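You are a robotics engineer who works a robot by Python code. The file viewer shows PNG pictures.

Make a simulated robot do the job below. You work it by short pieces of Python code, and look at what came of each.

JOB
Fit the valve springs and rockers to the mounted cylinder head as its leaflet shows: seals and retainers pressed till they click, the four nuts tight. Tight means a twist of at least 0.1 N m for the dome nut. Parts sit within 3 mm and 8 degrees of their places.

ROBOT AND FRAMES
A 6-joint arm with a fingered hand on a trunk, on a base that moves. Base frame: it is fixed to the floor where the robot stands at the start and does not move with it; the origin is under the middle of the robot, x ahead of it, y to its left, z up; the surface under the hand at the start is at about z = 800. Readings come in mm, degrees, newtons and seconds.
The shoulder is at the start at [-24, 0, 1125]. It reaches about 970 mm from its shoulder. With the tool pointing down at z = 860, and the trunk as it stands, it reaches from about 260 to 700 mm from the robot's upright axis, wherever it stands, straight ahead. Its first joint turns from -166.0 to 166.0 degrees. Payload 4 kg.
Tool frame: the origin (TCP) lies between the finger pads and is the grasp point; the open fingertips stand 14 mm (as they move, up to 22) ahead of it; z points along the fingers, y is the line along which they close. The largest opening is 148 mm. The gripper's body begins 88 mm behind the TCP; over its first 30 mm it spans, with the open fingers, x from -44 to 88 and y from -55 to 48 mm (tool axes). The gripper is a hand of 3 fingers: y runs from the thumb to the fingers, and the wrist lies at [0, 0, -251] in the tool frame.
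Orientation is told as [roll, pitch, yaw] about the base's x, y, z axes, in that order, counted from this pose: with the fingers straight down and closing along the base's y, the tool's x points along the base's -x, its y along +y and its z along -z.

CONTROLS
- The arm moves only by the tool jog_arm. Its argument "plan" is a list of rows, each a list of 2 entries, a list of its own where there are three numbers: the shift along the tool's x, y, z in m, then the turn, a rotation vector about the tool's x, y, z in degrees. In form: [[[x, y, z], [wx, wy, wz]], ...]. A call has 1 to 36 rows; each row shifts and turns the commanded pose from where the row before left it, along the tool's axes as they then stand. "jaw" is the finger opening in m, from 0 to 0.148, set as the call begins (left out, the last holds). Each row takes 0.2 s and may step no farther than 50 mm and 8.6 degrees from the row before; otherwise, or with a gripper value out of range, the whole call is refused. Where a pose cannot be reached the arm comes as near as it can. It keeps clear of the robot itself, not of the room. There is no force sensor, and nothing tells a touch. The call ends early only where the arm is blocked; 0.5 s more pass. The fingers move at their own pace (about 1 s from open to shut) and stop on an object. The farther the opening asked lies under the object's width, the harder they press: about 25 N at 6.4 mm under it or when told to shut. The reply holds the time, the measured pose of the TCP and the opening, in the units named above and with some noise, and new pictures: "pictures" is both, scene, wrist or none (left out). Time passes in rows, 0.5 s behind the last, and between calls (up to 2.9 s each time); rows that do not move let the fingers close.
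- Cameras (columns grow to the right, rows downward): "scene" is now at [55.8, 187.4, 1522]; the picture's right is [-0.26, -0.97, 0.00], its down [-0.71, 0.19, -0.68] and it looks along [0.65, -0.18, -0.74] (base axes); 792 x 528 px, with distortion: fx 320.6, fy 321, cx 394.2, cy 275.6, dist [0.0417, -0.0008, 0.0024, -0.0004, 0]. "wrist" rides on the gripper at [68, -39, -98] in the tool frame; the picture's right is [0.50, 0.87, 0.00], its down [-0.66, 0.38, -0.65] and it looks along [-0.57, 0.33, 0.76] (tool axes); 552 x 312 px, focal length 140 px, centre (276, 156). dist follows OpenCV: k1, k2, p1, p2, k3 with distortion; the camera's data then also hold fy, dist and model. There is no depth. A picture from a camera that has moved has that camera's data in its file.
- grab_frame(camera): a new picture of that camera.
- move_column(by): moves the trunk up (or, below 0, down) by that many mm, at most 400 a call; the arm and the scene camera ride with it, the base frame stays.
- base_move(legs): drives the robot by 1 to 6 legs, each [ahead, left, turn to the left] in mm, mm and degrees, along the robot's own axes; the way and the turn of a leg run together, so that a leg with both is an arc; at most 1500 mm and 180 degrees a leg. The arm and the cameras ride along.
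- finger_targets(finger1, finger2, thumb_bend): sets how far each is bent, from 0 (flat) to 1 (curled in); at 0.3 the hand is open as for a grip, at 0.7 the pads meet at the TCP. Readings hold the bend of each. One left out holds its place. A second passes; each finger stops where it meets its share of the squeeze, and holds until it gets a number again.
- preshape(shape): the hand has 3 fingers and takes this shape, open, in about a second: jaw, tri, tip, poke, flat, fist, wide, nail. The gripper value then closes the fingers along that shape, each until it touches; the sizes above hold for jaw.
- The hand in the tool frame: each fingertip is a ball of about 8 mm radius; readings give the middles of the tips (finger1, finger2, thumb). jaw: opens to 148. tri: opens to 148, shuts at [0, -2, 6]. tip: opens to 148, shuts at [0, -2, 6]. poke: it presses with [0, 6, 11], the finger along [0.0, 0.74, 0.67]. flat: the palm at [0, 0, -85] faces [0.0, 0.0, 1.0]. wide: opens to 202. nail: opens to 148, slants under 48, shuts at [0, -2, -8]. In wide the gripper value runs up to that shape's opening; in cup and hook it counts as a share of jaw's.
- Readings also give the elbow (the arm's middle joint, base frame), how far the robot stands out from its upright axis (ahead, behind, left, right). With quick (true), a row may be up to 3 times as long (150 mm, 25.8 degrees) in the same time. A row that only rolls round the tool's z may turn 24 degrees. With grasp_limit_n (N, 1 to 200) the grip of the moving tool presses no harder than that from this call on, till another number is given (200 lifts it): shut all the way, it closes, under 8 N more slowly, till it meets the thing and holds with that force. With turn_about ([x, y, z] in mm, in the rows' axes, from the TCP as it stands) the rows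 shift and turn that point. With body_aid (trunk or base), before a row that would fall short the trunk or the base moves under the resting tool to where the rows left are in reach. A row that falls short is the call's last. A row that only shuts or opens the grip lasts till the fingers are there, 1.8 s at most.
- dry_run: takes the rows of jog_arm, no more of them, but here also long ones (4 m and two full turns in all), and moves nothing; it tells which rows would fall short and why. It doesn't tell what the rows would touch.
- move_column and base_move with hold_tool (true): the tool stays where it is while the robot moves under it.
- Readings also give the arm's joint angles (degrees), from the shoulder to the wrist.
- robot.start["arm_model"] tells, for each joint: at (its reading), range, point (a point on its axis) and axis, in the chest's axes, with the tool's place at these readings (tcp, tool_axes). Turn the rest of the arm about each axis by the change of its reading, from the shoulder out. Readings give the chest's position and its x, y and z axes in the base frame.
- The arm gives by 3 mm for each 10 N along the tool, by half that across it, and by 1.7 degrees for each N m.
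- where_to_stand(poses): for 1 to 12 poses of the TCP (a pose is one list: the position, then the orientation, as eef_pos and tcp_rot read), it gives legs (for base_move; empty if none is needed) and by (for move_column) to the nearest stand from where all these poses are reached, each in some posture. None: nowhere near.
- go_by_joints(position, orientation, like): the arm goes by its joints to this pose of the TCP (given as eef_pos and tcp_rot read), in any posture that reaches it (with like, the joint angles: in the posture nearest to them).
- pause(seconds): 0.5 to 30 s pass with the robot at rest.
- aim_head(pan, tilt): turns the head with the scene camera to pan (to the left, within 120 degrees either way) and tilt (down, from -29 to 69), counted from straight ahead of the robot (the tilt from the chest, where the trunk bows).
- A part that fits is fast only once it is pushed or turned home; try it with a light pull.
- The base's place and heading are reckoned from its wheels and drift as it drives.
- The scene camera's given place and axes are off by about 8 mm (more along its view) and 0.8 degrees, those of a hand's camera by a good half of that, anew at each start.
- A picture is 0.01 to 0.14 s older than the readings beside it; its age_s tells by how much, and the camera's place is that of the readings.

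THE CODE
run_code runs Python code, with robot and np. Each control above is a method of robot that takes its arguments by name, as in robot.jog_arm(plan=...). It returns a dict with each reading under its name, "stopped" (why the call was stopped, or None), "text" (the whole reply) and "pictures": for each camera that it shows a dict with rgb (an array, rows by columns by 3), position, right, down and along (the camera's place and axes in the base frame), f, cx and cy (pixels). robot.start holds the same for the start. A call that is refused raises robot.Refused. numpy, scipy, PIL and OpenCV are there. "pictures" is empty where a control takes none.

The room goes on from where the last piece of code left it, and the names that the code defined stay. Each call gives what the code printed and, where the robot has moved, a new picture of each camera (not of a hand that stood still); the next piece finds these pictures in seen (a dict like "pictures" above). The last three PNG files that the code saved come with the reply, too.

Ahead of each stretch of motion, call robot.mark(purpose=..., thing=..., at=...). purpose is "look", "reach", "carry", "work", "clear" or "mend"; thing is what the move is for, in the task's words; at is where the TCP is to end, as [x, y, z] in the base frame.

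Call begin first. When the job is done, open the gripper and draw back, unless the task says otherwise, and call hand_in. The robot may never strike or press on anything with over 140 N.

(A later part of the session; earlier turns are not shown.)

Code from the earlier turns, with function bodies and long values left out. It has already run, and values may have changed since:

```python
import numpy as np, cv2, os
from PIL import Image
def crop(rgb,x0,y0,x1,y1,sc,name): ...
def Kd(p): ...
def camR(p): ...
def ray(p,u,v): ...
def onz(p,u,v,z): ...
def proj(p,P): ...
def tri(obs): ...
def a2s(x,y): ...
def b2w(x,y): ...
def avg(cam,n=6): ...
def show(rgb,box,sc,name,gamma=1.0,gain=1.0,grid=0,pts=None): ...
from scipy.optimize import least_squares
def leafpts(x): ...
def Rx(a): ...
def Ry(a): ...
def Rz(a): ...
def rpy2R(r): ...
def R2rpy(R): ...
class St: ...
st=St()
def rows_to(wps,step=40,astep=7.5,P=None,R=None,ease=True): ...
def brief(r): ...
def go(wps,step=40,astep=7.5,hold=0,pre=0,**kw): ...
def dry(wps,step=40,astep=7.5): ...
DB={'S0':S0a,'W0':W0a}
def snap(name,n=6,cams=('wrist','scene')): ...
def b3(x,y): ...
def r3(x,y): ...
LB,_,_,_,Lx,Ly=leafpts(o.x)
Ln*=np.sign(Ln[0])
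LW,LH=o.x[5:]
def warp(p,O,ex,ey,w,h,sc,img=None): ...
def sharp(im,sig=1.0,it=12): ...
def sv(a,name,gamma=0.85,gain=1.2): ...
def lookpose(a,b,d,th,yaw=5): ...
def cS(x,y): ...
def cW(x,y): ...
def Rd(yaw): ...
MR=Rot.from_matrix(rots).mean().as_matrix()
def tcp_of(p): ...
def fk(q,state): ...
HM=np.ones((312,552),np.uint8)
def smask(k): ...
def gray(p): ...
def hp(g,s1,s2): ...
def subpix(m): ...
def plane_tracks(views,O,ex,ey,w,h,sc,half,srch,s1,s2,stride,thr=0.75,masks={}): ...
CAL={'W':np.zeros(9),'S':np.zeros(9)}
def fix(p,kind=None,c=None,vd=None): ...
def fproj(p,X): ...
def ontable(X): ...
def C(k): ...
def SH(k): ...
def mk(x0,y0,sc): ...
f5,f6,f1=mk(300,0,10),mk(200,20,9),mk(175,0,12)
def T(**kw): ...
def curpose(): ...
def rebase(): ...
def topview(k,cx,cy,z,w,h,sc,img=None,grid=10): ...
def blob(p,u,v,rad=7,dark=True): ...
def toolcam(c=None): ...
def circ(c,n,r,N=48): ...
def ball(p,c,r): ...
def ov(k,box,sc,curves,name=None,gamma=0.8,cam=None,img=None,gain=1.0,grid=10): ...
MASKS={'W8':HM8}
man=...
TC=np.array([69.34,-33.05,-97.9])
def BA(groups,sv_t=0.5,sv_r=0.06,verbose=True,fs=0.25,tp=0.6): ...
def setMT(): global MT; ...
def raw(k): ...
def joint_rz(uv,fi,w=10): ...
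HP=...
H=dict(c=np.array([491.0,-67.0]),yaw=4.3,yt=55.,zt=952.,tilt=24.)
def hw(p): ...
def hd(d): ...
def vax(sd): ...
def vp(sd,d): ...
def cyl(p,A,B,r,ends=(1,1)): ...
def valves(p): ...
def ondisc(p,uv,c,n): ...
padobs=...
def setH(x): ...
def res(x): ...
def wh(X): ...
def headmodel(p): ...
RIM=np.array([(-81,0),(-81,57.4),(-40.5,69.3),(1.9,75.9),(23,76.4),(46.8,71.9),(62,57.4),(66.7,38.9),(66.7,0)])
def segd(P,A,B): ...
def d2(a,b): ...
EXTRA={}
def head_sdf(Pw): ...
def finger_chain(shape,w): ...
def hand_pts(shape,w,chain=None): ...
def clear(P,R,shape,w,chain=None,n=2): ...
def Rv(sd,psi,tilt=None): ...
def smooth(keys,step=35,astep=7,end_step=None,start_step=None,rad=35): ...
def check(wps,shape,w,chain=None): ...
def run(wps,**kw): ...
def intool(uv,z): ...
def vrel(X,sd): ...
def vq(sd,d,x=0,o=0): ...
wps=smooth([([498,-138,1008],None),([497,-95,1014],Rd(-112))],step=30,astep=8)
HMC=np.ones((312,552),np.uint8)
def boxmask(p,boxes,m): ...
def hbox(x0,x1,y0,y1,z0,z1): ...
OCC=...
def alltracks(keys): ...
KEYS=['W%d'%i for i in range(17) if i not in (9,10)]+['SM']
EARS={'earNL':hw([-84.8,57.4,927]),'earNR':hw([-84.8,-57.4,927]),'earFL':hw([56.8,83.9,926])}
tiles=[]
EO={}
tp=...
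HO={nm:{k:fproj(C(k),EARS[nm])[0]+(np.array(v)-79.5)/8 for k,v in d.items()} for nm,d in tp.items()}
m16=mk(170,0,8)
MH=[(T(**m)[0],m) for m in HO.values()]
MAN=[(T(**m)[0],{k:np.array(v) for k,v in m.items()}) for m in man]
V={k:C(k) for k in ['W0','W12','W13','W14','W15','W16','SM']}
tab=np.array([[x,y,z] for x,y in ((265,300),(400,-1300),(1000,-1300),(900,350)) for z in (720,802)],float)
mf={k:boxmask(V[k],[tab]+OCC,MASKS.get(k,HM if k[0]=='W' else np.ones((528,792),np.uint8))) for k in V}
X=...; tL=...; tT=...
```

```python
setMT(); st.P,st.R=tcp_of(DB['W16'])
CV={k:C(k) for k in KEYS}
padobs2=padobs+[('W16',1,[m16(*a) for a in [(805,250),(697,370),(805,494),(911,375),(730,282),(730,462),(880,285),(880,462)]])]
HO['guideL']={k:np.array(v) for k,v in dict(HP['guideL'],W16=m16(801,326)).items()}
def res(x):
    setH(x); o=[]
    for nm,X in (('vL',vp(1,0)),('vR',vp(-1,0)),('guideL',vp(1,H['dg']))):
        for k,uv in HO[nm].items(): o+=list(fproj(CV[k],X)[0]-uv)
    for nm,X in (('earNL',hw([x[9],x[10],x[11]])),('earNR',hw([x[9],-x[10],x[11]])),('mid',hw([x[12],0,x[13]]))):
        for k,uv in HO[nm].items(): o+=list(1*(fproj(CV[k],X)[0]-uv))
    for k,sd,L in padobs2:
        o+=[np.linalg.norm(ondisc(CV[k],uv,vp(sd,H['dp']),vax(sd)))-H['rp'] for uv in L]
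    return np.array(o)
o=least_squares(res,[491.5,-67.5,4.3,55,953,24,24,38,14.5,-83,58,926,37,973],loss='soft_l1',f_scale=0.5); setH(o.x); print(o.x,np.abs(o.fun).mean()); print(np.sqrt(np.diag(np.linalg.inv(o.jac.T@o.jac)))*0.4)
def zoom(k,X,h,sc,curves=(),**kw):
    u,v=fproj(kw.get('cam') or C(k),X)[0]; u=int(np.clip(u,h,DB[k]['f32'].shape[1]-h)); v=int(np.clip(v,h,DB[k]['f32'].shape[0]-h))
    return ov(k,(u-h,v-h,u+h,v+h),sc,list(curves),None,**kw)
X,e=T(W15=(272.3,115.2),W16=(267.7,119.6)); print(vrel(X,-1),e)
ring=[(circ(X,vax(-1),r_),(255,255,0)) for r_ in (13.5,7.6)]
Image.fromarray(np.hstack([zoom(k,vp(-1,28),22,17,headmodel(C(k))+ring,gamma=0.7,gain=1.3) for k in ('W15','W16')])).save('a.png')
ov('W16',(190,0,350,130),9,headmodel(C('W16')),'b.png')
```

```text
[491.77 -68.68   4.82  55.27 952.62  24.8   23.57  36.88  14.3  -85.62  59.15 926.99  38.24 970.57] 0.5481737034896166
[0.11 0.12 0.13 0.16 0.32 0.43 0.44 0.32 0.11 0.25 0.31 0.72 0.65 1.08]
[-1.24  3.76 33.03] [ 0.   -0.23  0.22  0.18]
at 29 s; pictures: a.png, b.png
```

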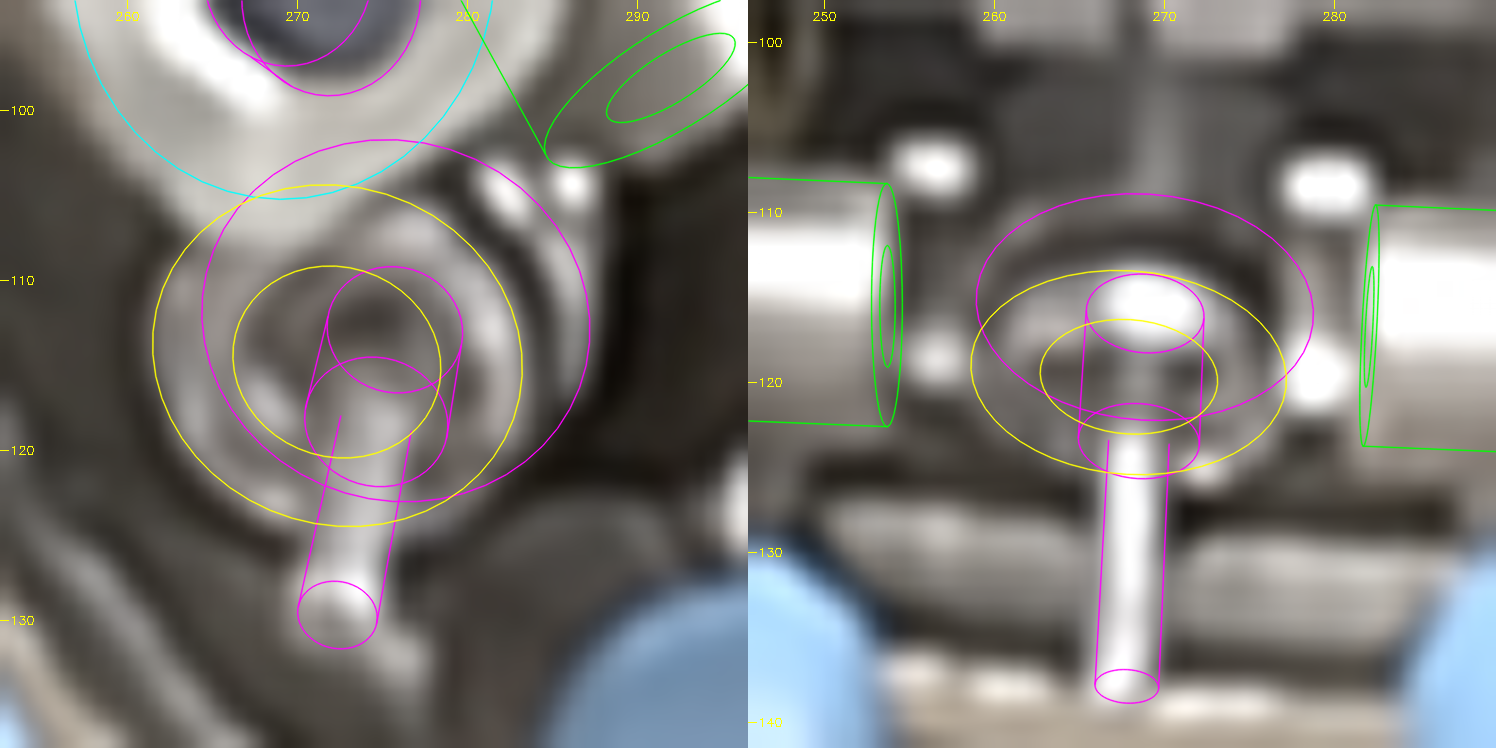

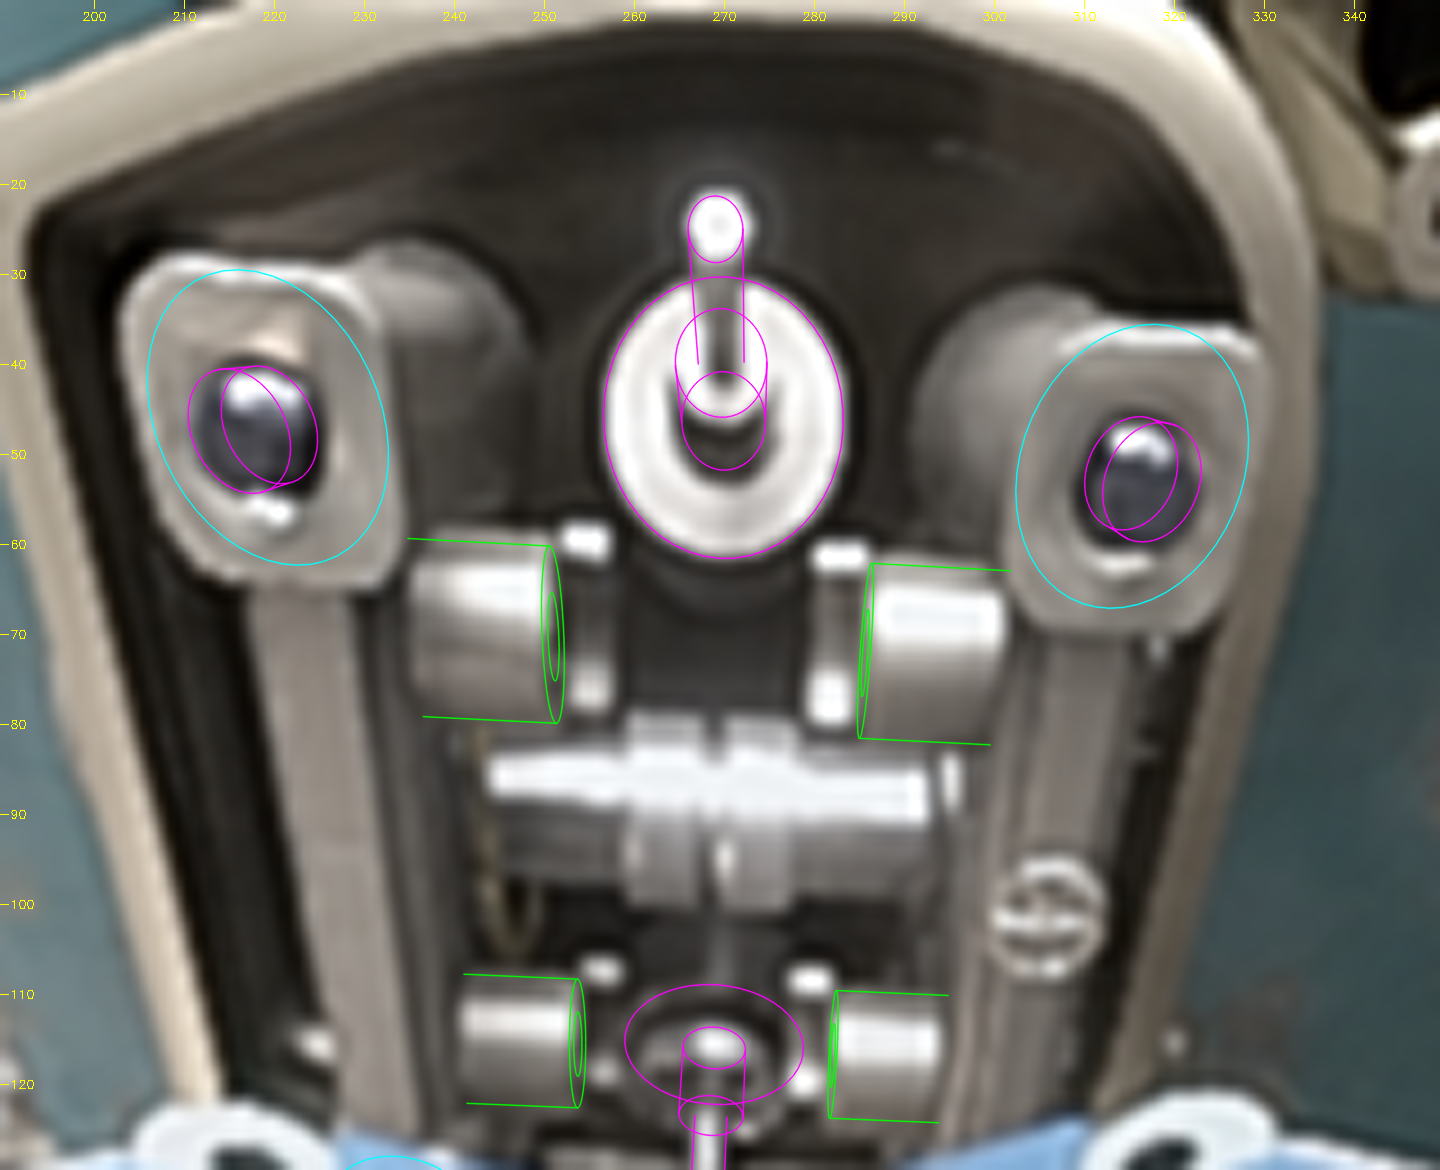

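```python
robot.mark(purpose='mend',thing='spring seat',at=[float(x) for x in vp(-1,25)])
r=robot.preshape(shape='tip'); st.last=r; print(r['fingertips'],r['bend']); rebase()
RR=Rv(-1,-60,22)
wps=smooth([(vp(-1,-62),Rv(-1,-70,16)),(vq(-1,-30,0,1),RR)],step=25,astep=7,end_step=8)
for i,a in enumerate(wps): print(i,clear(a[0],a[1],'tip',max(31,148-i*22),n=1))
```

```text
[[69.4, 40.3, 7.0], [-69.1, 40.3, 6.1], [0.2, -79.7, 7.3]] [0.31, 0.31, 0.32]
  rebase: cam-cmd [ 0.03  0.04 -0.  ] [0.07 0.02 0.12]
0 [(33.7, 'wall', 'f0l2')]
1 [(30.0, 'stud', 'f2l2')]
2 [(20.0, 'stud', 'f2l2')]
3 [(17.3, 'stud', 'f2l2')]
4 [(21.3, 'stud', 'f2l2')]
5 [(28.5, 'stud', 'f0l2')]
6 [(30.9, 'stud', 'f0l2')]
7 [(30.1, 'tower', 'f0l2')]
8 [(23.1, 'tower', 'f0l2')]
9 [(20.4, 'tower', 'f0l2')]
at 30 s; pictures: scene, wrist
```

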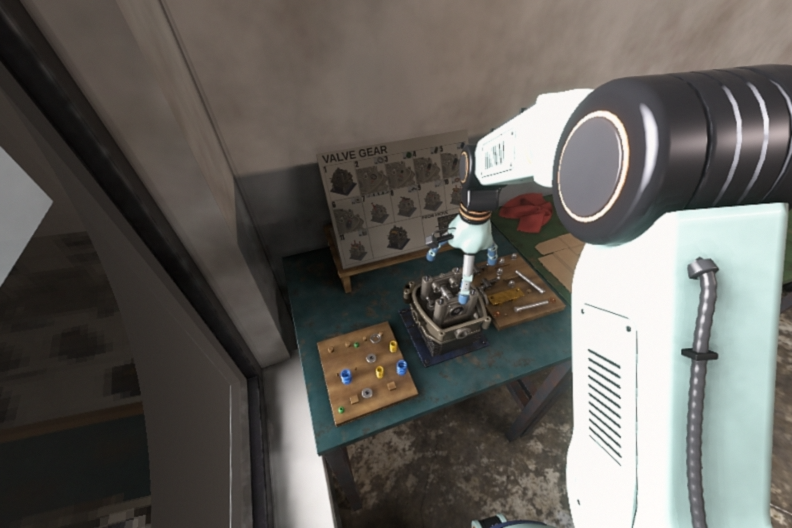

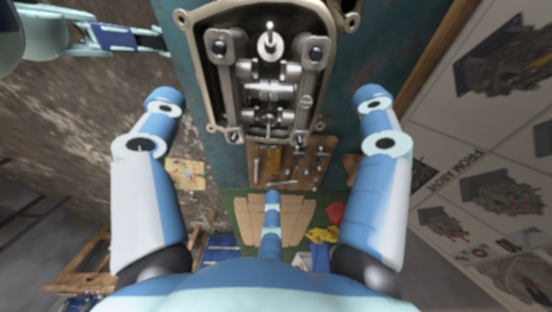

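```python
snap(17,10,cams=('wrist',))
run(wps,jaw=0.031,grasp_limit_n=12,hold=1); snap(18,8)
ov('W18',(140,70,400,260),6,headmodel(C('W18')),'a.png')
```

```text
t 32.9 pos [495.7, -139.3, 979.2] rot [11.5, 18.9, -53.5] w 29.3 stop None | err [-1.86 -2.1  -0.23] aerr [ 0.02 -0.08 -0.26] | q [24.4, 34.2, 0.0, 84.7, 24.3, 67.2, -71.2]
  tips [[14.1, 8.3, 3.0], [-13.9, 7.9, 2.7], [0.5, -19.2, 3.5]] [0.67, 0.67, 0.62]
  rebase: cam-cmd [-1.58 -1.84 -1.41] [ 0.01 -0.11 -0.4 ]
at 33 s; pictures: scene, wrist, a.png
```

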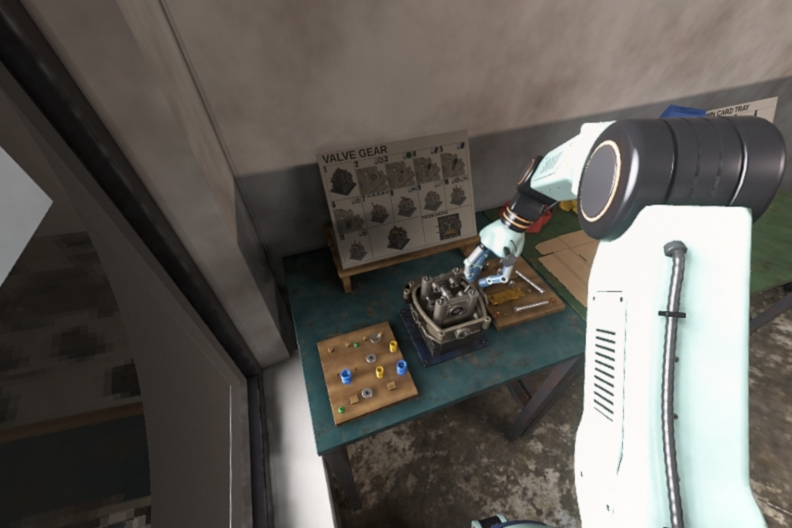

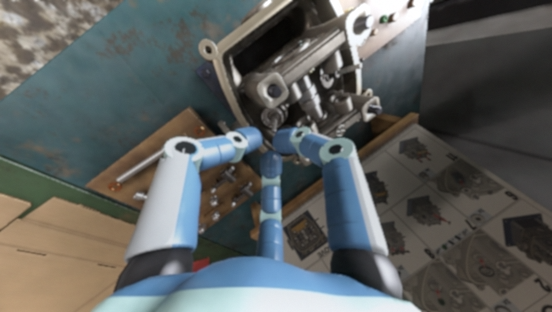

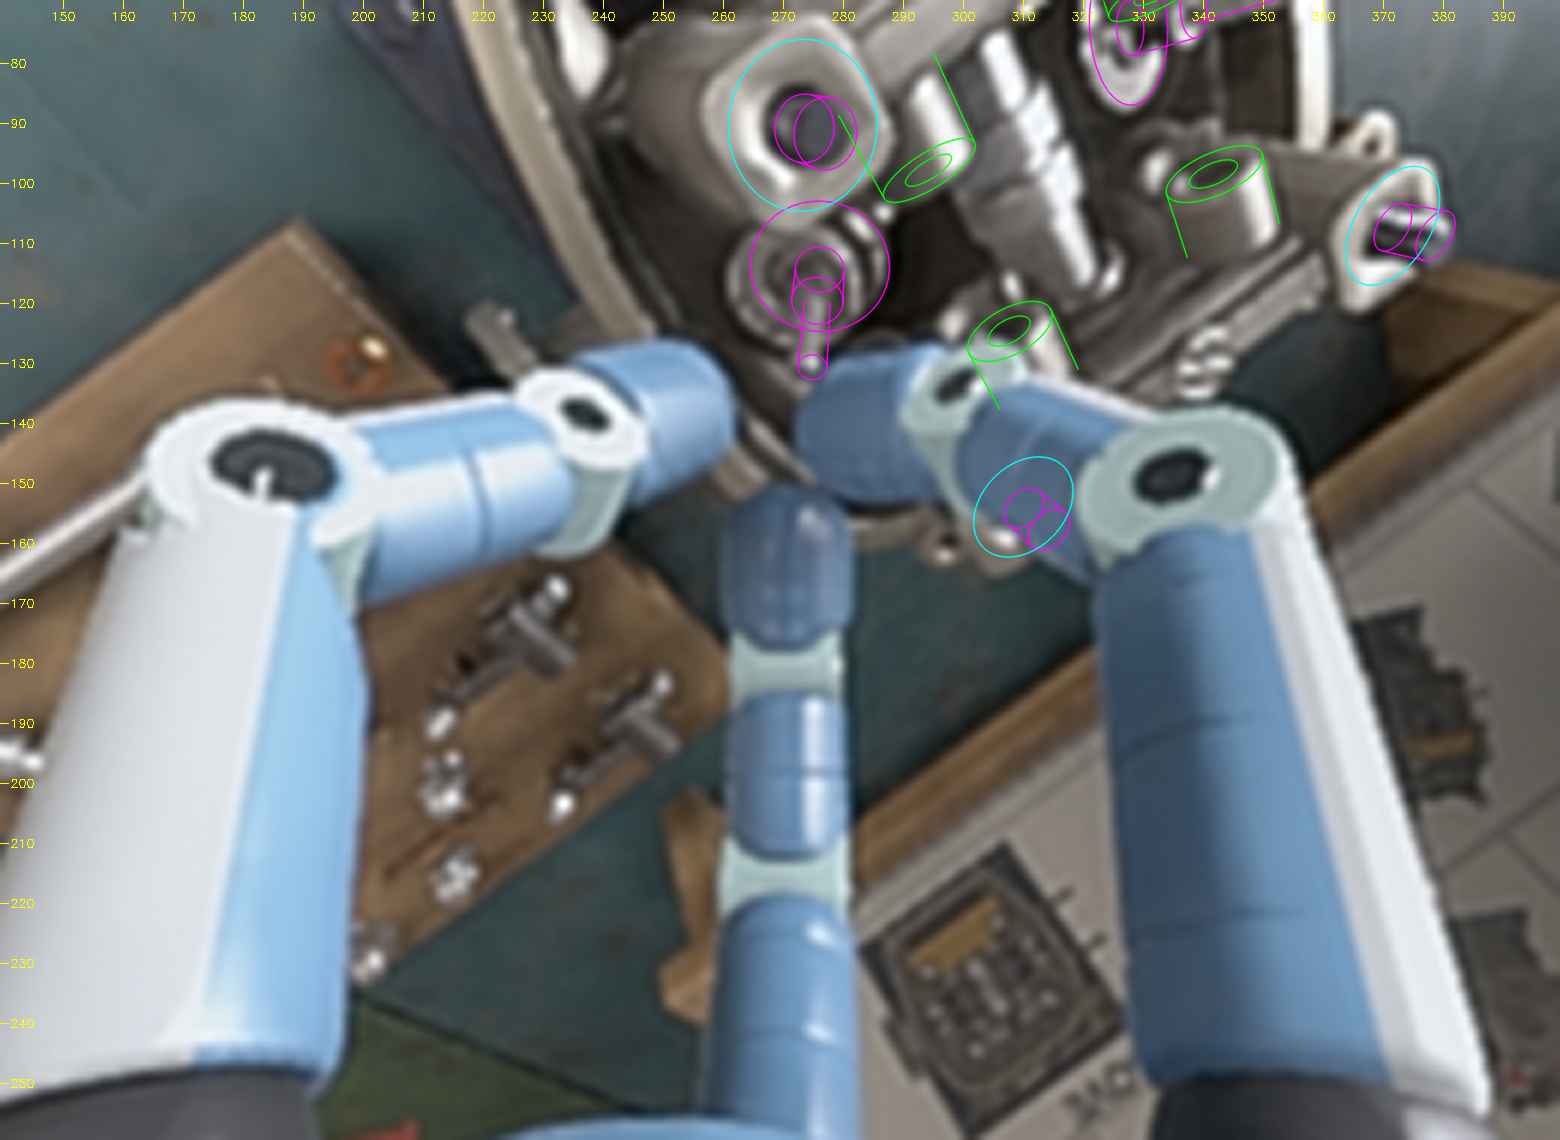

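```python
tc=toolcam()
def joints(k,L):
    b=[blob(DB[k],*a)[0] for a in L]; print(k,'thumb',joint_rz(b[0],2),joint_rz(b[2],2,11),'f1',joint_rz(b[1],0),joint_rz(b[3],0,11))
joints('W18',[(237,138.5,3.5),(298.5,134,3.5),(180,147,7),(334,148.5,7)])
def finger_chain(shape,w):
    r=8+w/2   # w: inscribed diameter of the tip balls
    if shape=='nail': return np.array([(35,-92),(57+(r-18.5)*0.55,-45.6-(r-18.5)*0.3),(r+21,-18.3),(r,-8.1)])
    return np.array([(35,-92),(43+(r-17)*0.36,-44-(r-17)*0.1),(29.5+(r-17)*0.75,-17),(r,3+(r-17)*0.1)])
for tl in (18,22,25):
  for w,o_ in ((29,2.5),(26,0)):
    for d in (26,28,30): print(tl,w,d,clear(vq(-1,d,0,o_),Rv(-1,-60,tl),'tip',w,n=3))
```

```text
W18 thumb [ 29.48 -18.41] [ 50.94 -42.91] f1 [ 30.81 -14.2 ] [ 47.03 -42.9 ]
18 29 26 [(-3.0, 'rim', 'f2l2'), (0.8, 'cradle', 'f0l1'), (1.2, 'tower', 'f1l2')]
18 29 28 [(-3.6, 'rim', 'f2l2'), (0.5, 'tower', 'f1l2'), (0.8, 'cradle', 'f0l1')]
18 29 30 [(-4.1, 'rim', 'f2l2'), (-0.5, 'cam', 'f0l2'), (-0.2, 'tower', 'f1l2')]
18 26 26 [(-0.0, 'tower', 'f1l2'), (0.1, 'rim', 'f2l2'), (0.8, 'cradle', 'f0l1')]
18 26 28 [(-0.7, 'tower', 'f2l2'), (-0.6, 'rim', 'f2l2'), (0.1, 'cam', 'f0l2')]
18 26 30 [(-1.4, 'tower', 'f2l2'), (-1.3, 'cam', 'f0l2'), (-1.2, 'rim', 'f2l2')]
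22 29 26 [(-3.9, 'rim', 'f2l2'), (0.9, 'cradle', 'f0l1'), (0.9, 'tower', 'f1l2')]
22 29 28 [(-4.7, 'rim', 'f2l2'), (0.2, 'tower', 'f1l2'), (0.8, 'cradle', 'f0l1')]
22 29 30 [(-5.5, 'rim', 'f2l2'), (-0.4, 'tower', 'f1l2'), (0.8, 'cradle', 'f0l1')]
22 26 26 [(-1.0, 'rim', 'f2l2'), (-0.1, 'tower', 'f1l2'), (1.0, 'cradle', 'f0l1')]
22 26 28 [(-1.7, 'rim', 'f2l2'), (-0.8, 'tower', 'f2l2'), (0.8, 'cradle', 'f0l1')]
22 26 30 [(-2.5, 'rim', 'f2l2'), (-1.4, 'tower', 'f1l2'), (0.2, 'cam', 'f0l2')]
25 29 26 [(-4.8, 'rim', 'f2l2'), (0.7, 'tower', 'f1l2'), (1.1, 'cradle', 'f0l1')]
25 29 28 [(-5.5, 'rim', 'f2l2'), (0.0, 'tower', 'f2l2'), (0.8, 'cradle', 'f0l1')]
25 29 30 [(-6.5, 'rim', 'f2l2'), (-0.6, 'tower', 'f2l2'), (0.8, 'cradle', 'f0l1')]
25 26 26 [(-1.9, 'rim', 'f2l2'), (-0.3, 'tower', 'f1l2'), (1.2, 'cradle', 'f0l2')]
25 26 28 [(-2.8, 'rim', 'f2l2'), (-0.9, 'tower', 'f2l2'), (0.9, 'cradle', 'f0l1')]
25 26 30 [(-3.5, 'rim', 'f2l2'), (-1.5, 'tower', 'f1l2'), (0.8, 'cradle', 'f0l1')]
at 33 s; pictures: none, as the robot has not moved
```

```python
def rimcurves():
    o=[]
    for sd in (1,-1):
        o.append((hw([[x,sd*y,926] for x,y in RIM]),(255,255,0)))
    return o
def hview(k,z,sc=7,w=190,h=190,cx=-8,cy=0,gam=0.7,curves=()):
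    O=hw([cx+h/2,cy+w/2,z]); a=warp(C(k),O,hd([0,-1.,0]),hd([-1.,0,0]),w,h,sc,SH(k))
    a=np.ascontiguousarray((np.clip(a/255,0,1)**gam*255).astype(np.uint8))
    for y in range(int(np.ceil((cy-w/2)/10))*10,int(cy+w/2),10):
        X=int((cy+w/2-y)*sc); cv2.line(a,(X,0),(X,8),(255,255,0),1); cv2.putText(a,str(y),(X-12,20),0,0.4,(255,255,0),1)
    for x in range(int(np.ceil((cx-h/2)/10))*10,int(cx+h/2),10):
        Y=int((cx+h/2-x)*sc); cv2.line(a,(0,Y),(8,Y),(255,255,0),1); cv2.putText(a,str(x),(10,Y+4),0,0.4,(255,255,0),1)
    for c_ in curves:
        c_=np.array(c_,float); q=np.c_[(cy+w/2-c_[:,1])*sc-.5,(cx+h/2-c_[:,0])*sc-.5]; cv2.polylines(a,[np.round(q*16).astype(np.int32)],False,(255,0,255),1,cv2.LINE_AA,4)
    return a
cu=[RIM,RIM*[1,-1]]
Image.fromarray(np.vstack([np.hstack([hview('W5',925,4,curves=cu),hview('W17',925,4,curves=cu)]),np.hstack([hview('W15',925,4,curves=cu),hview('W6',925,4,curves=cu)])])).save('a.png')
for tl in (25,29,32):
  for w,o_ in ((16,2),(16,-2.5),(19,1),(19,-3)):
    print(tl,w,o_,clear(vq(-1,23.5,0,o_),Rv(-1,-60,tl),'tip',w,n=3))
```

```text
25 16 2 [(-0.3, 'rim', 'f2l2'), (1.2, 'cradle', 'f0l2'), (3.4, 'tower', 'f2l2')]
25 16 -2.5 [(0.6, 'tower', 'f2l2'), (1.3, 'cradle', 'f0l2'), (3.7, 'rim', 'f2l2')]
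25 19 1 [(-0.1, 'rim', 'f2l2'), (1.2, 'cradle', 'f0l2'), (2.4, 'tower', 'f2l2')]
25 19 -3 [(-0.1, 'tower', 'f1l2'), (1.4, 'cradle', 'f0l2'), (3.5, 'rim', 'f2l2')]
29 16 2 [(-1.4, 'rim', 'f2l2'), (1.2, 'cradle', 'f0l2'), (3.4, 'tower', 'f1l2')]
29 16 -2.5 [(0.7, 'tower', 'f2l2'), (1.5, 'cradle', 'f0l2'), (2.4, 'rim', 'f2l2')]
29 19 1 [(-1.2, 'rim', 'f2l2'), (1.3, 'cradle', 'f0l2'), (2.2, 'tower', 'f1l2')]
29 19 -3 [(-0.1, 'tower', 'f1l2'), (1.5, 'cradle', 'f0l2'), (2.2, 'rim', 'f2l2')]
32 16 2 [(-2.2, 'rim', 'f2l2'), (1.3, 'cradle', 'f0l2'), (3.3, 'tower', 'f2l2')]
32 16 -2.5 [(0.7, 'tower', 'f1l2'), (1.4, 'rim', 'f2l2'), (1.5, 'cradle', 'f0l2')]
32 19 1 [(-2.0, 'rim', 'f2l2'), (1.5, 'cradle', 'f0l2'), (2.1, 'tower', 'f1l2')]
32 19 -3 [(-0.1, 'tower', 'f1l2'), (1.2, 'rim', 'f2l2'), (1.6, 'cradle', 'f0l2')]
at 33 s; pictures: a.png
```

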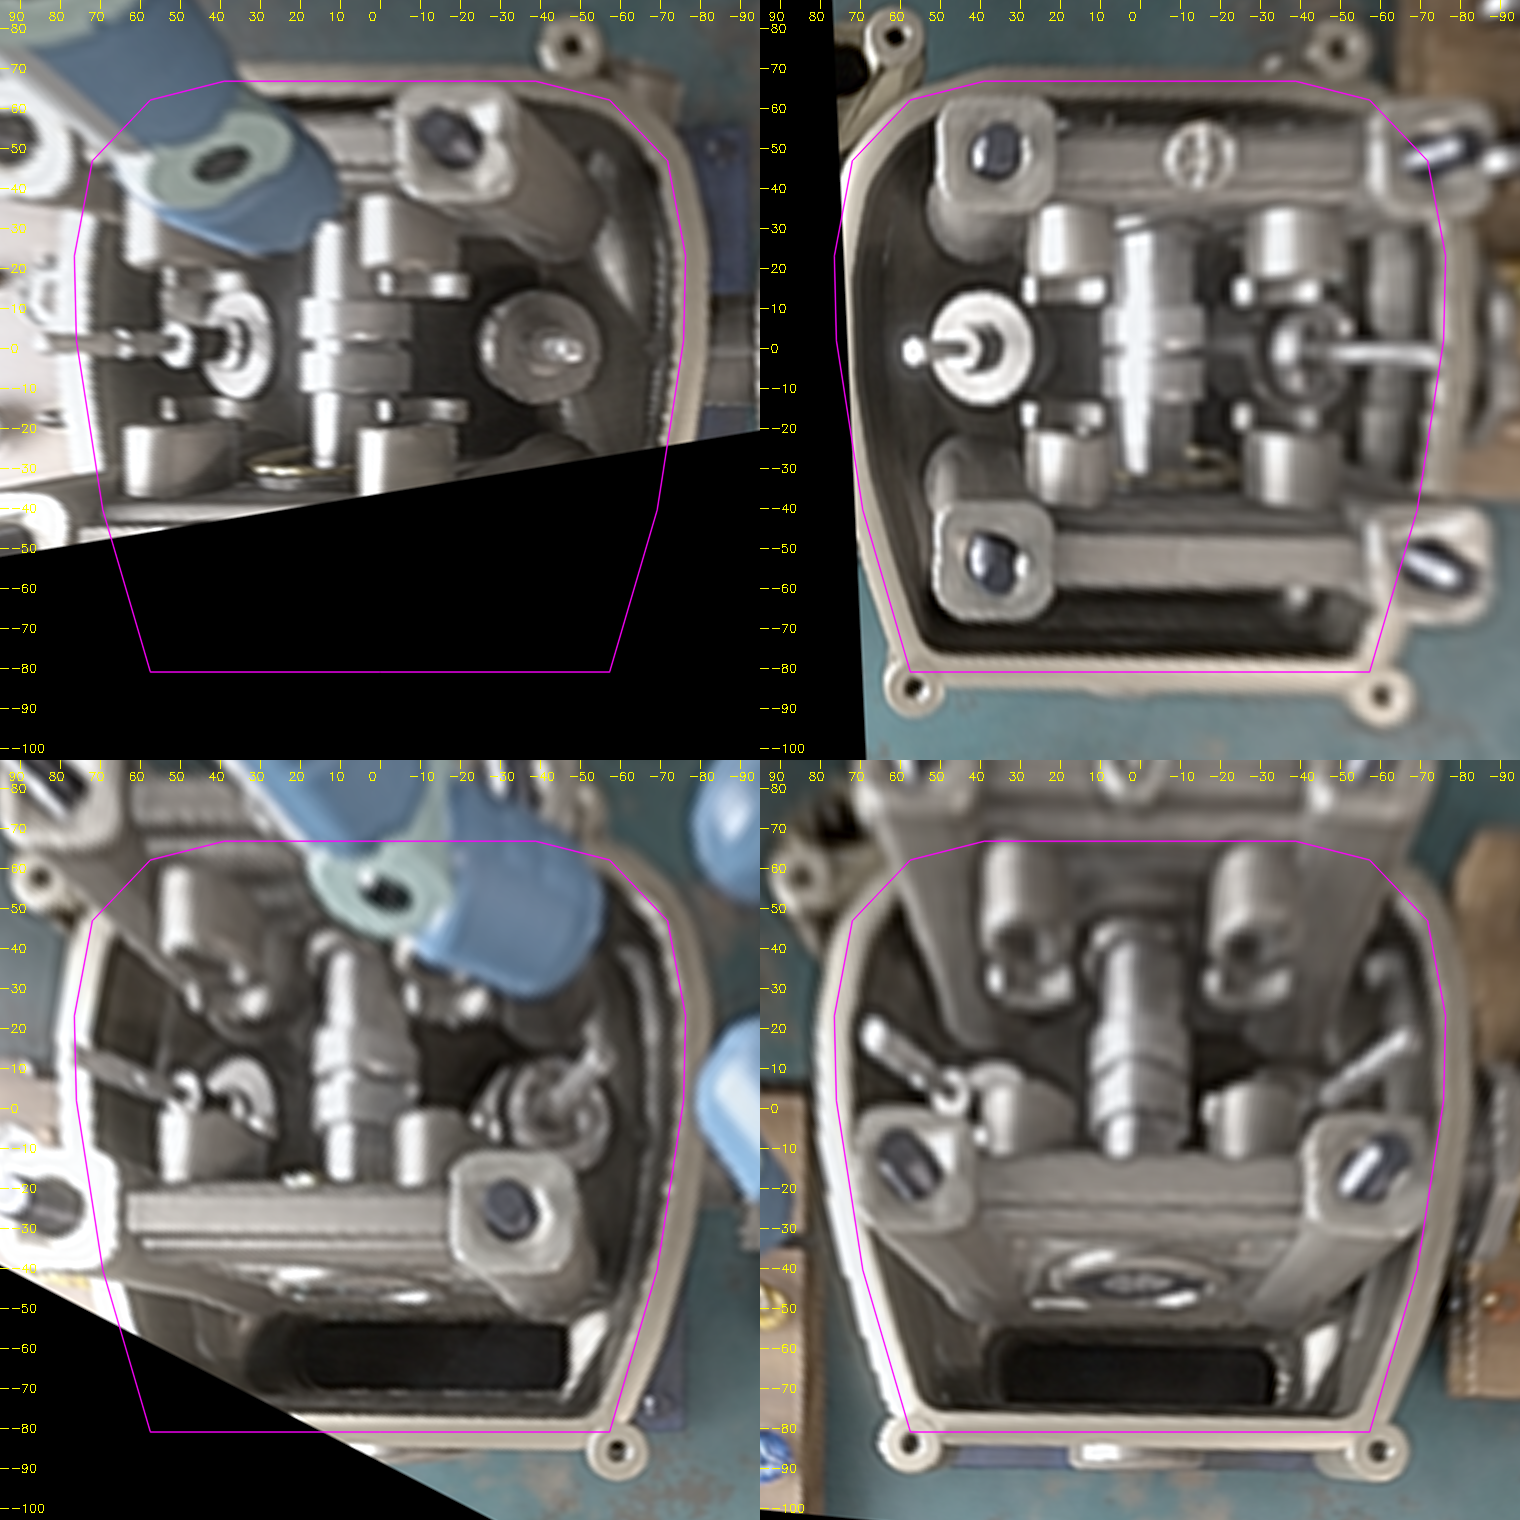

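```python
RIM=np.array([(-81,0),(-81,58),(-60,65),(-40,70.5),(-20,74.5),(2,77),(23,77.5),(38,76),(50,72),(60,63),(66,50),(67,38),(67,0)],float)
def head_sdf(Pw):
    P=wh(Pw); Q=P.copy(); Q[:,1]=abs(Q[:,1]); A=Q.copy(); A[:,0]=abs(A[:,0]); D={}
    dd=np.min([segd(Q[:,:2],RIM[i],RIM[i+1]) for i in range(len(RIM)-1)],0); D['rim']=d2(dd-1.5,Q[:,2]-925.5)-2
    t=np.clip((973-A[:,2])/55,0,1); hwid=10.5+2*t; cr=5+7.5*t
    D['tower']=d2(d2(abs(A[:,0]-H['sx'])-(hwid-cr),abs(A[:,1]-H['sy'])-(hwid-cr))-cr,A[:,2]-H['ztop'])
    D['stud']=d2(np.hypot(A[:,0]-H['sx'],A[:,1]-H['sy'])-4,A[:,2]-H['zstud'])
    D['wall']=d2(d2(abs(A[:,0]-38)-7.5,A[:,1]-40),A[:,2]-972)
    rr=np.hypot(A[:,1]-H['by'],A[:,2]-H['bz'])
    D['boss']=d2(rr-8.5,abs(A[:,0]-24)-7.5)
    D['cradle']=d2(d2(rr-10.5,A[:,2]-(H['bz']-1)),abs(A[:,0]-14)-2.7)
    D['cam']=d2(np.hypot(A[:,1],A[:,2]-935)-12,A[:,0]-31)
    D['flange']=d2(d2(abs(P[:,0])-30,abs(P[:,1]+92)-16),P[:,2]-912)
    for k,f in EXTRA.items(): D[k]=f(P)
    return D
def finger_chain(shape,w):
    r=8+w/2
    if shape=='nail': return np.array([(35,-92),(57+(r-18.5)*0.55,-45.6-(r-18.5)*0.3),(r+21,-18.3),(r,-8.1)])
    return np.array([(35,-92),(49+(r-17)*0.25,-43-(r-17)*0.11),(30.5+(r-17)*0.73,-16),(r,3+(r-17)*0.06)])
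def tipc(r=None):
    T_=np.array((r or st.last)['fingertips'],float); A=2*(T_[1:,:2]-T_[0,:2]); b=(T_[1:,:2]**2).sum(1)-(T_[0,:2]**2).sum(); c=np.linalg.solve(A,b)
    return np.r_[c,T_[:,2].mean()],np.linalg.norm(T_[0,:2]-c)
obj,rad=tipc(); print(obj,rad); obj=np.array([0.1,-2.1,3.0])
RR=Rv(-1,-60,27)
print(clear(vq(-1,27.5,-0.6,1)-RR@(obj*[1,1,0])-RR@[0,0,3]+RR@(obj*[1,1,0]),RR,'tip',18.2,n=3))
wps=smooth([(vq(-1,-5,0,0.5)-RR@obj,RR),(vq(-1,17,-0.4,1)-RR@obj,RR)],step=14,end_step=5)
run(wps,hold=1); print(vrel(st.P+st.R@obj,-1)); snap(19,6)
ov('W19',(220,90,330,190),12,headmodel(C('W19')),'a.png')
```

```text
[ 0.24 -1.96  3.07] 17.241556364620507
[(-0.2, 'rim', 'f2l2'), (0.6, 'cradle', 'f0l2'), (3.1, 'tower', 'f2l2')]
t 34.0 pos [498.8, -117.1, 940.0] rot [14.3, 23.1, -52.1] w 30.8 stop None | err [1.4  0.83 0.12] aerr [-0.04 -0.04  0.13] | q [23.8, 38.6, 0.0, 85.1, 29.1, 66.2, -74.9]
  tips [[20.0, 11.9, 6.0], [-19.9, 10.4, 5.6], [-0.2, -23.5, 5.5]] [0.62, 0.62, 0.61]
  rebase: cam-cmd [0.61 1.6  1.65] [-0.09 -0.05  0.18]
[ 0.35 -1.08 16.14]
at 34 s; pictures: scene, wrist, a.png
```

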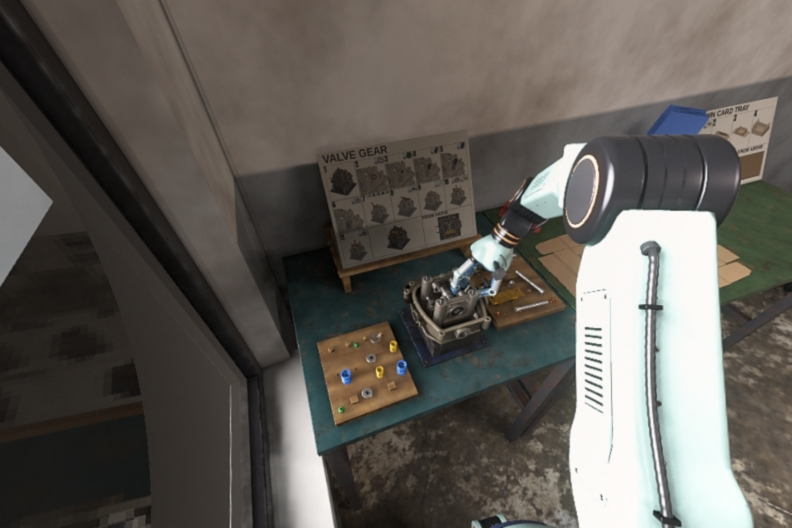

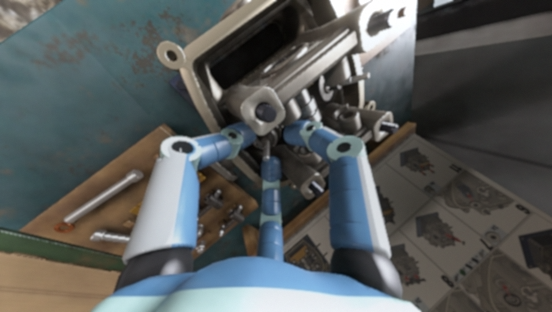

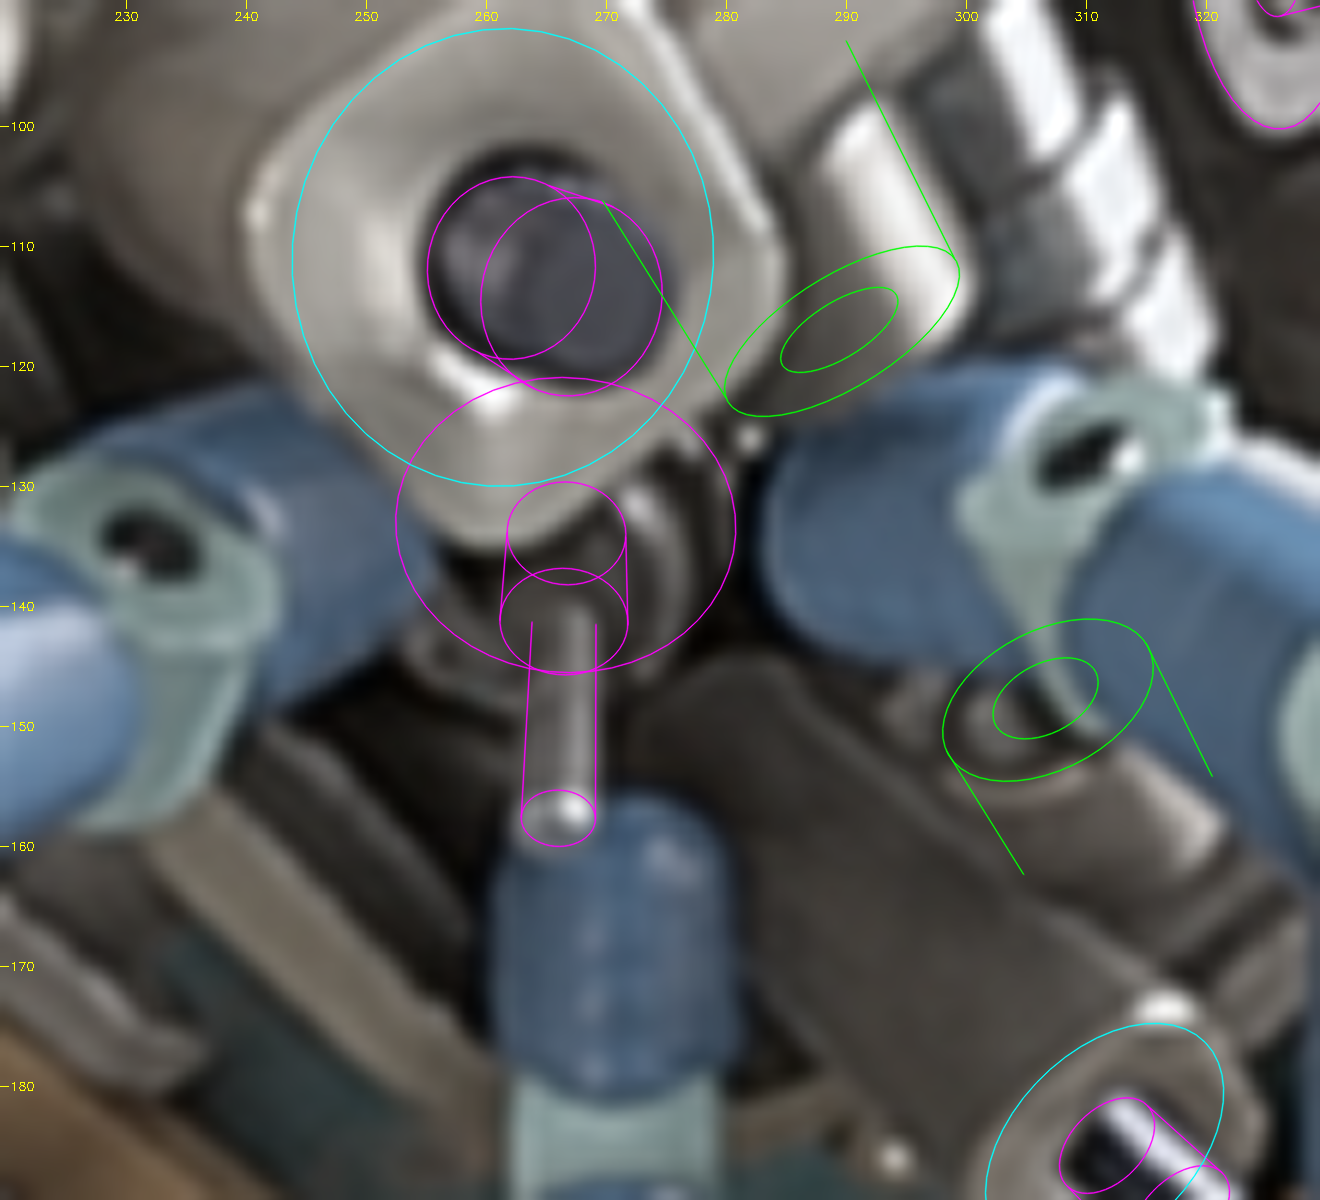

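```python
joints('W19',[(232,135,3.5),(309,127.5,3.5),(178,146,7),(343,146,7)])
def finger_chain(shape,w):
    r=8+w/2
    if shape=='nail': return np.array([(35,-92),(57+(r-18.5)*0.55,-45.6-(r-18.5)*0.3),(r+21,-18.3),(r,-8.1)])
    return np.array([(35,-92),(50+(r-23)*0.25,-42.5-(r-23)*0.12),(35+(r-23)*0.70,-14.5-(r-23)*0.07),(r,5.8)])
for tl in (22,27):
  for w,o_,d in ((18,1,27.5),(18,-3,27.5),(24,0,30),(28,1.5,30),(25,-0.5,31)):
    R_=Rv(-1,-60,tl); print(tl,w,o_,d,clear(vq(-1,d,0,o_)-R_@[0,0,5.8],R_,'tip',w,n=3))
```

```text
W19 thumb [ 33.38 -16.46] [ 52.11 -43.28] f1 [ 39.   -12.98] [ 50.86 -43.91]
22 18 1 27.5 [(1.0, 'cradle', 'f0l1'), (2.1, 'rim', 'f2l2'), (3.5, 'tower', 'f2l2')]
22 18 -3 27.5 [(0.7, 'tower', 'f2l2'), (1.2, 'cradle', 'f0l2'), (4.0, 'cam', 'f0l2')]
22 24 0 30 [(0.6, 'rim', 'f2l2'), (0.9, 'cradle', 'f0l1'), (1.4, 'tower', 'f2l2')]
22 28 1.5 30 [(-1.4, 'rim', 'f2l2'), (0.9, 'cradle', 'f0l1'), (2.0, 'tower', 'f2l2')]
22 25 -0.5 31 [(0.5, 'rim', 'f2l2'), (0.7, 'tower', 'f2l2'), (0.8, 'cradle', 'f0l1')]
27 18 1 27.5 [(0.2, 'rim', 'f2l2'), (1.2, 'cradle', 'f0l2'), (3.7, 'tower', 'f2l2')]
27 18 -3 27.5 [(1.1, 'tower', 'f1l2'), (1.4, 'cradle', 'f0l2'), (3.6, 'rim', 'f2l1')]
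27 24 0 30 [(-1.3, 'rim', 'f2l2'), (1.2, 'cradle', 'f0l2'), (1.6, 'tower', 'f2l2')]
27 28 1.5 30 [(-3.4, 'rim', 'f2l2'), (1.2, 'cradle', 'f0l2'), (2.0, 'tower', 'f1l2')]
27 25 -0.5 31 [(-1.5, 'rim', 'f2l1'), (0.8, 'tower', 'f2l2'), (1.1, 'cradle', 'f0l1')]
at 34 s; pictures: none, as the robot has not moved
```

```python
obj=np.array([0,0,5.8]); RR=Rv(-1,-60,25.5); print(vrel(st.P+st.R@obj,-1))
wps=[(vq(-1,d,-0.4,o_)-RR@obj,RR,50) for d,o_ in ((19.5,0),(20.5,0.8),(21.5,1),(23,1),(25,1),(26.5,1),(27.5,1))]
run(wps,jaw=0.019,hold=1); print(vrel(st.P+st.R@obj,-1),vrel(np.array(st.last['eef_pos'])+st.R@obj,-1),tipc()); snap(20,6)
ov('W20',(220,100,330,200),12,headmodel(C('W20')),'a.png',gamma=0.6)
```

```text
[ 2.21 -2.15 18.91]
t 36.1 pos [496.4, -119.2, 935.4] rot [13.6, 21.6, -52.4] w 18.1 stop None | err [ 1.06 -3.52  2.93] aerr [-0.13 -0.31  0.1 ] | q [23.5, 38.2, 0.0, 86.4, 28.3, 64.2, -74.7]
  tips [[16.6, 8.0, 6.8], [-10.5, 5.0, 2.9], [0.3, -12.3, 4.4]] [0.64, 0.69, 0.65]
  rebase: cam-cmd [ 1.1  -2.86  3.25] [-0.1  -0.3   0.12]
[ 0.47  2.32 23.31] [ 0.38  3.05 23.33] (array([3.57, 1.77, 4.7 ]), np.float64(14.441145532088065))
at 36 s; pictures: scene, wrist, a.png
```

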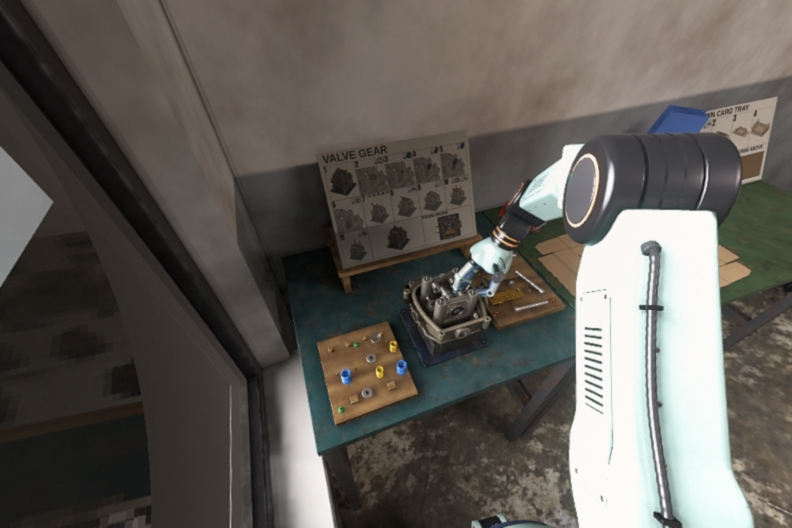

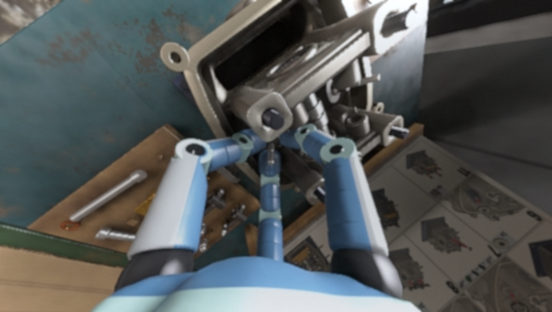

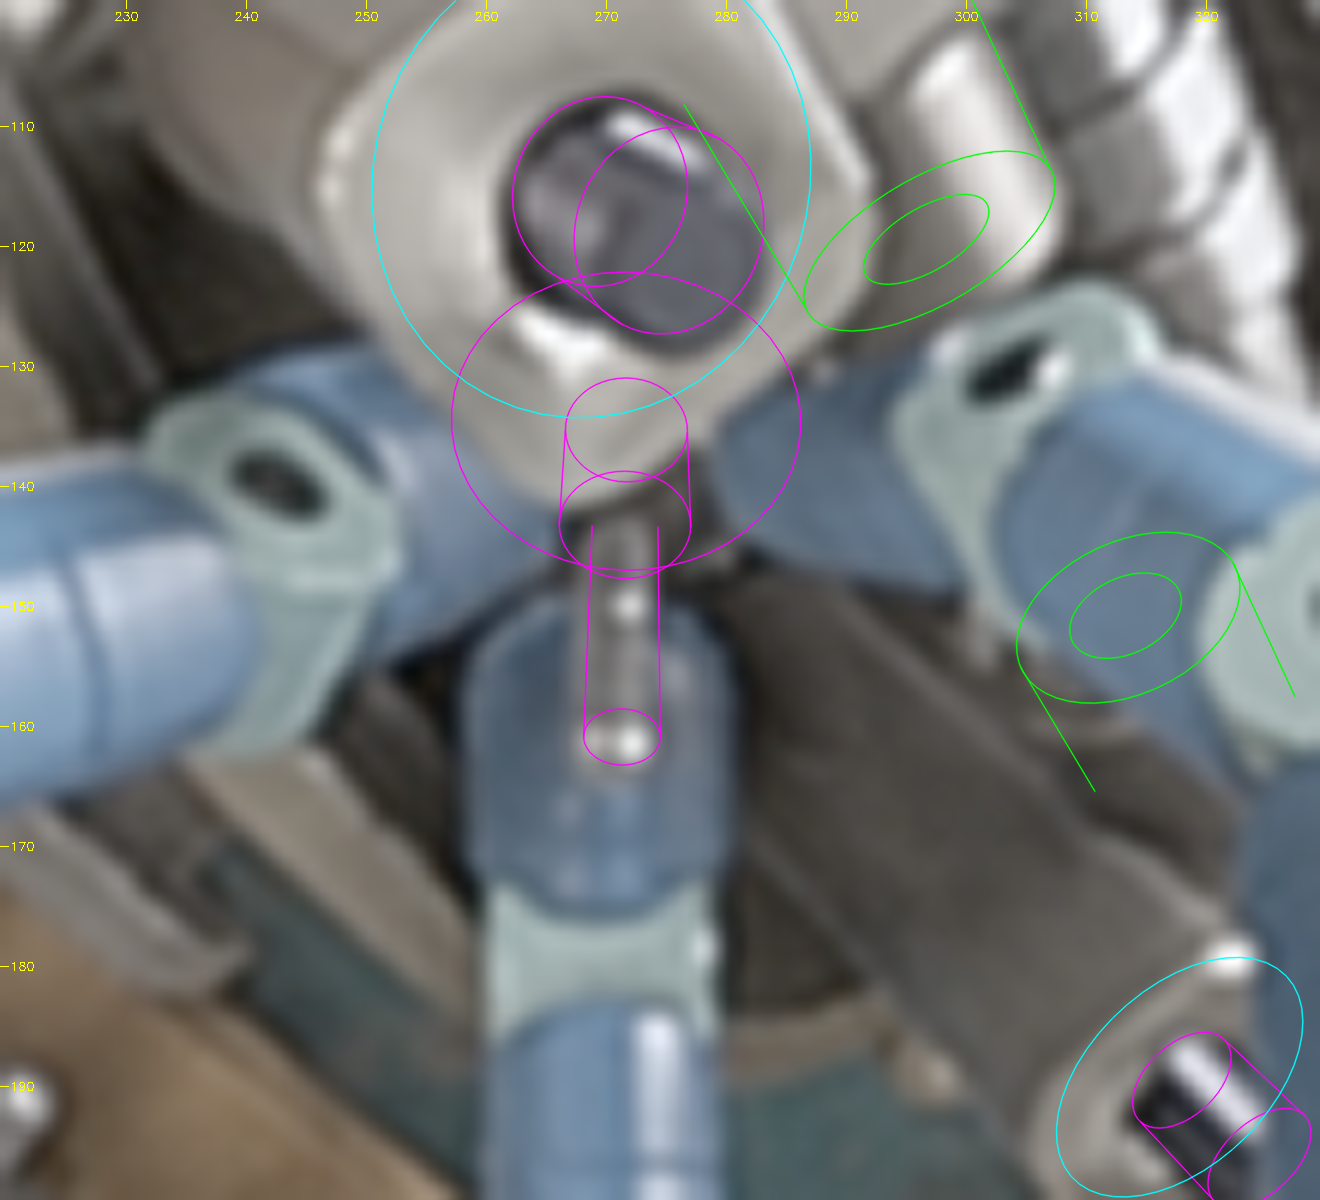

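```python
def vr(sd=-1):
    c,rad=tipc(); print('  valve-rel: cam',vrel(st.P+st.R@obj,sd),'meas',vrel(np.array(st.last['eef_pos'])+rpy2R(st.last['tcp_rot'])@obj,sd),'tipcentre',c,'r',round(rad,1))
run([(st.P,st.R,50)]*2); vr(); snap(21,6,cams=('wrist',))
ov('W21',(220,100,330,200),12,headmodel(C('W21')),'a.png',gamma=0.6)
```

```text
t 37.0 pos [495.8, -116.9, 932.5] rot [13.5, 21.7, -52.3] w 19.1 stop None | err [-0.64  1.64 -3.22] aerr [-0.01  0.12  0.12] | q [23.3, 38.2, 0.0, 86.8, 28.3, 63.8, -74.7]
  tips [[16.6, 8.0, 6.8], [-21.3, 15.2, 9.2], [0.6, -24.9, 9.0]] [0.64, 0.59, 0.63]
  rebase: cam-cmd [-2.04  3.44 -2.37] [-0.    0.06  0.12]
  valve-rel: cam [-1.28  0.04 26.98] meas [-0.04  2.14 26.95] tipcentre [-4.91 -1.88  8.33] r 23.7
at 37 s; pictures: scene, wrist, a.png
```

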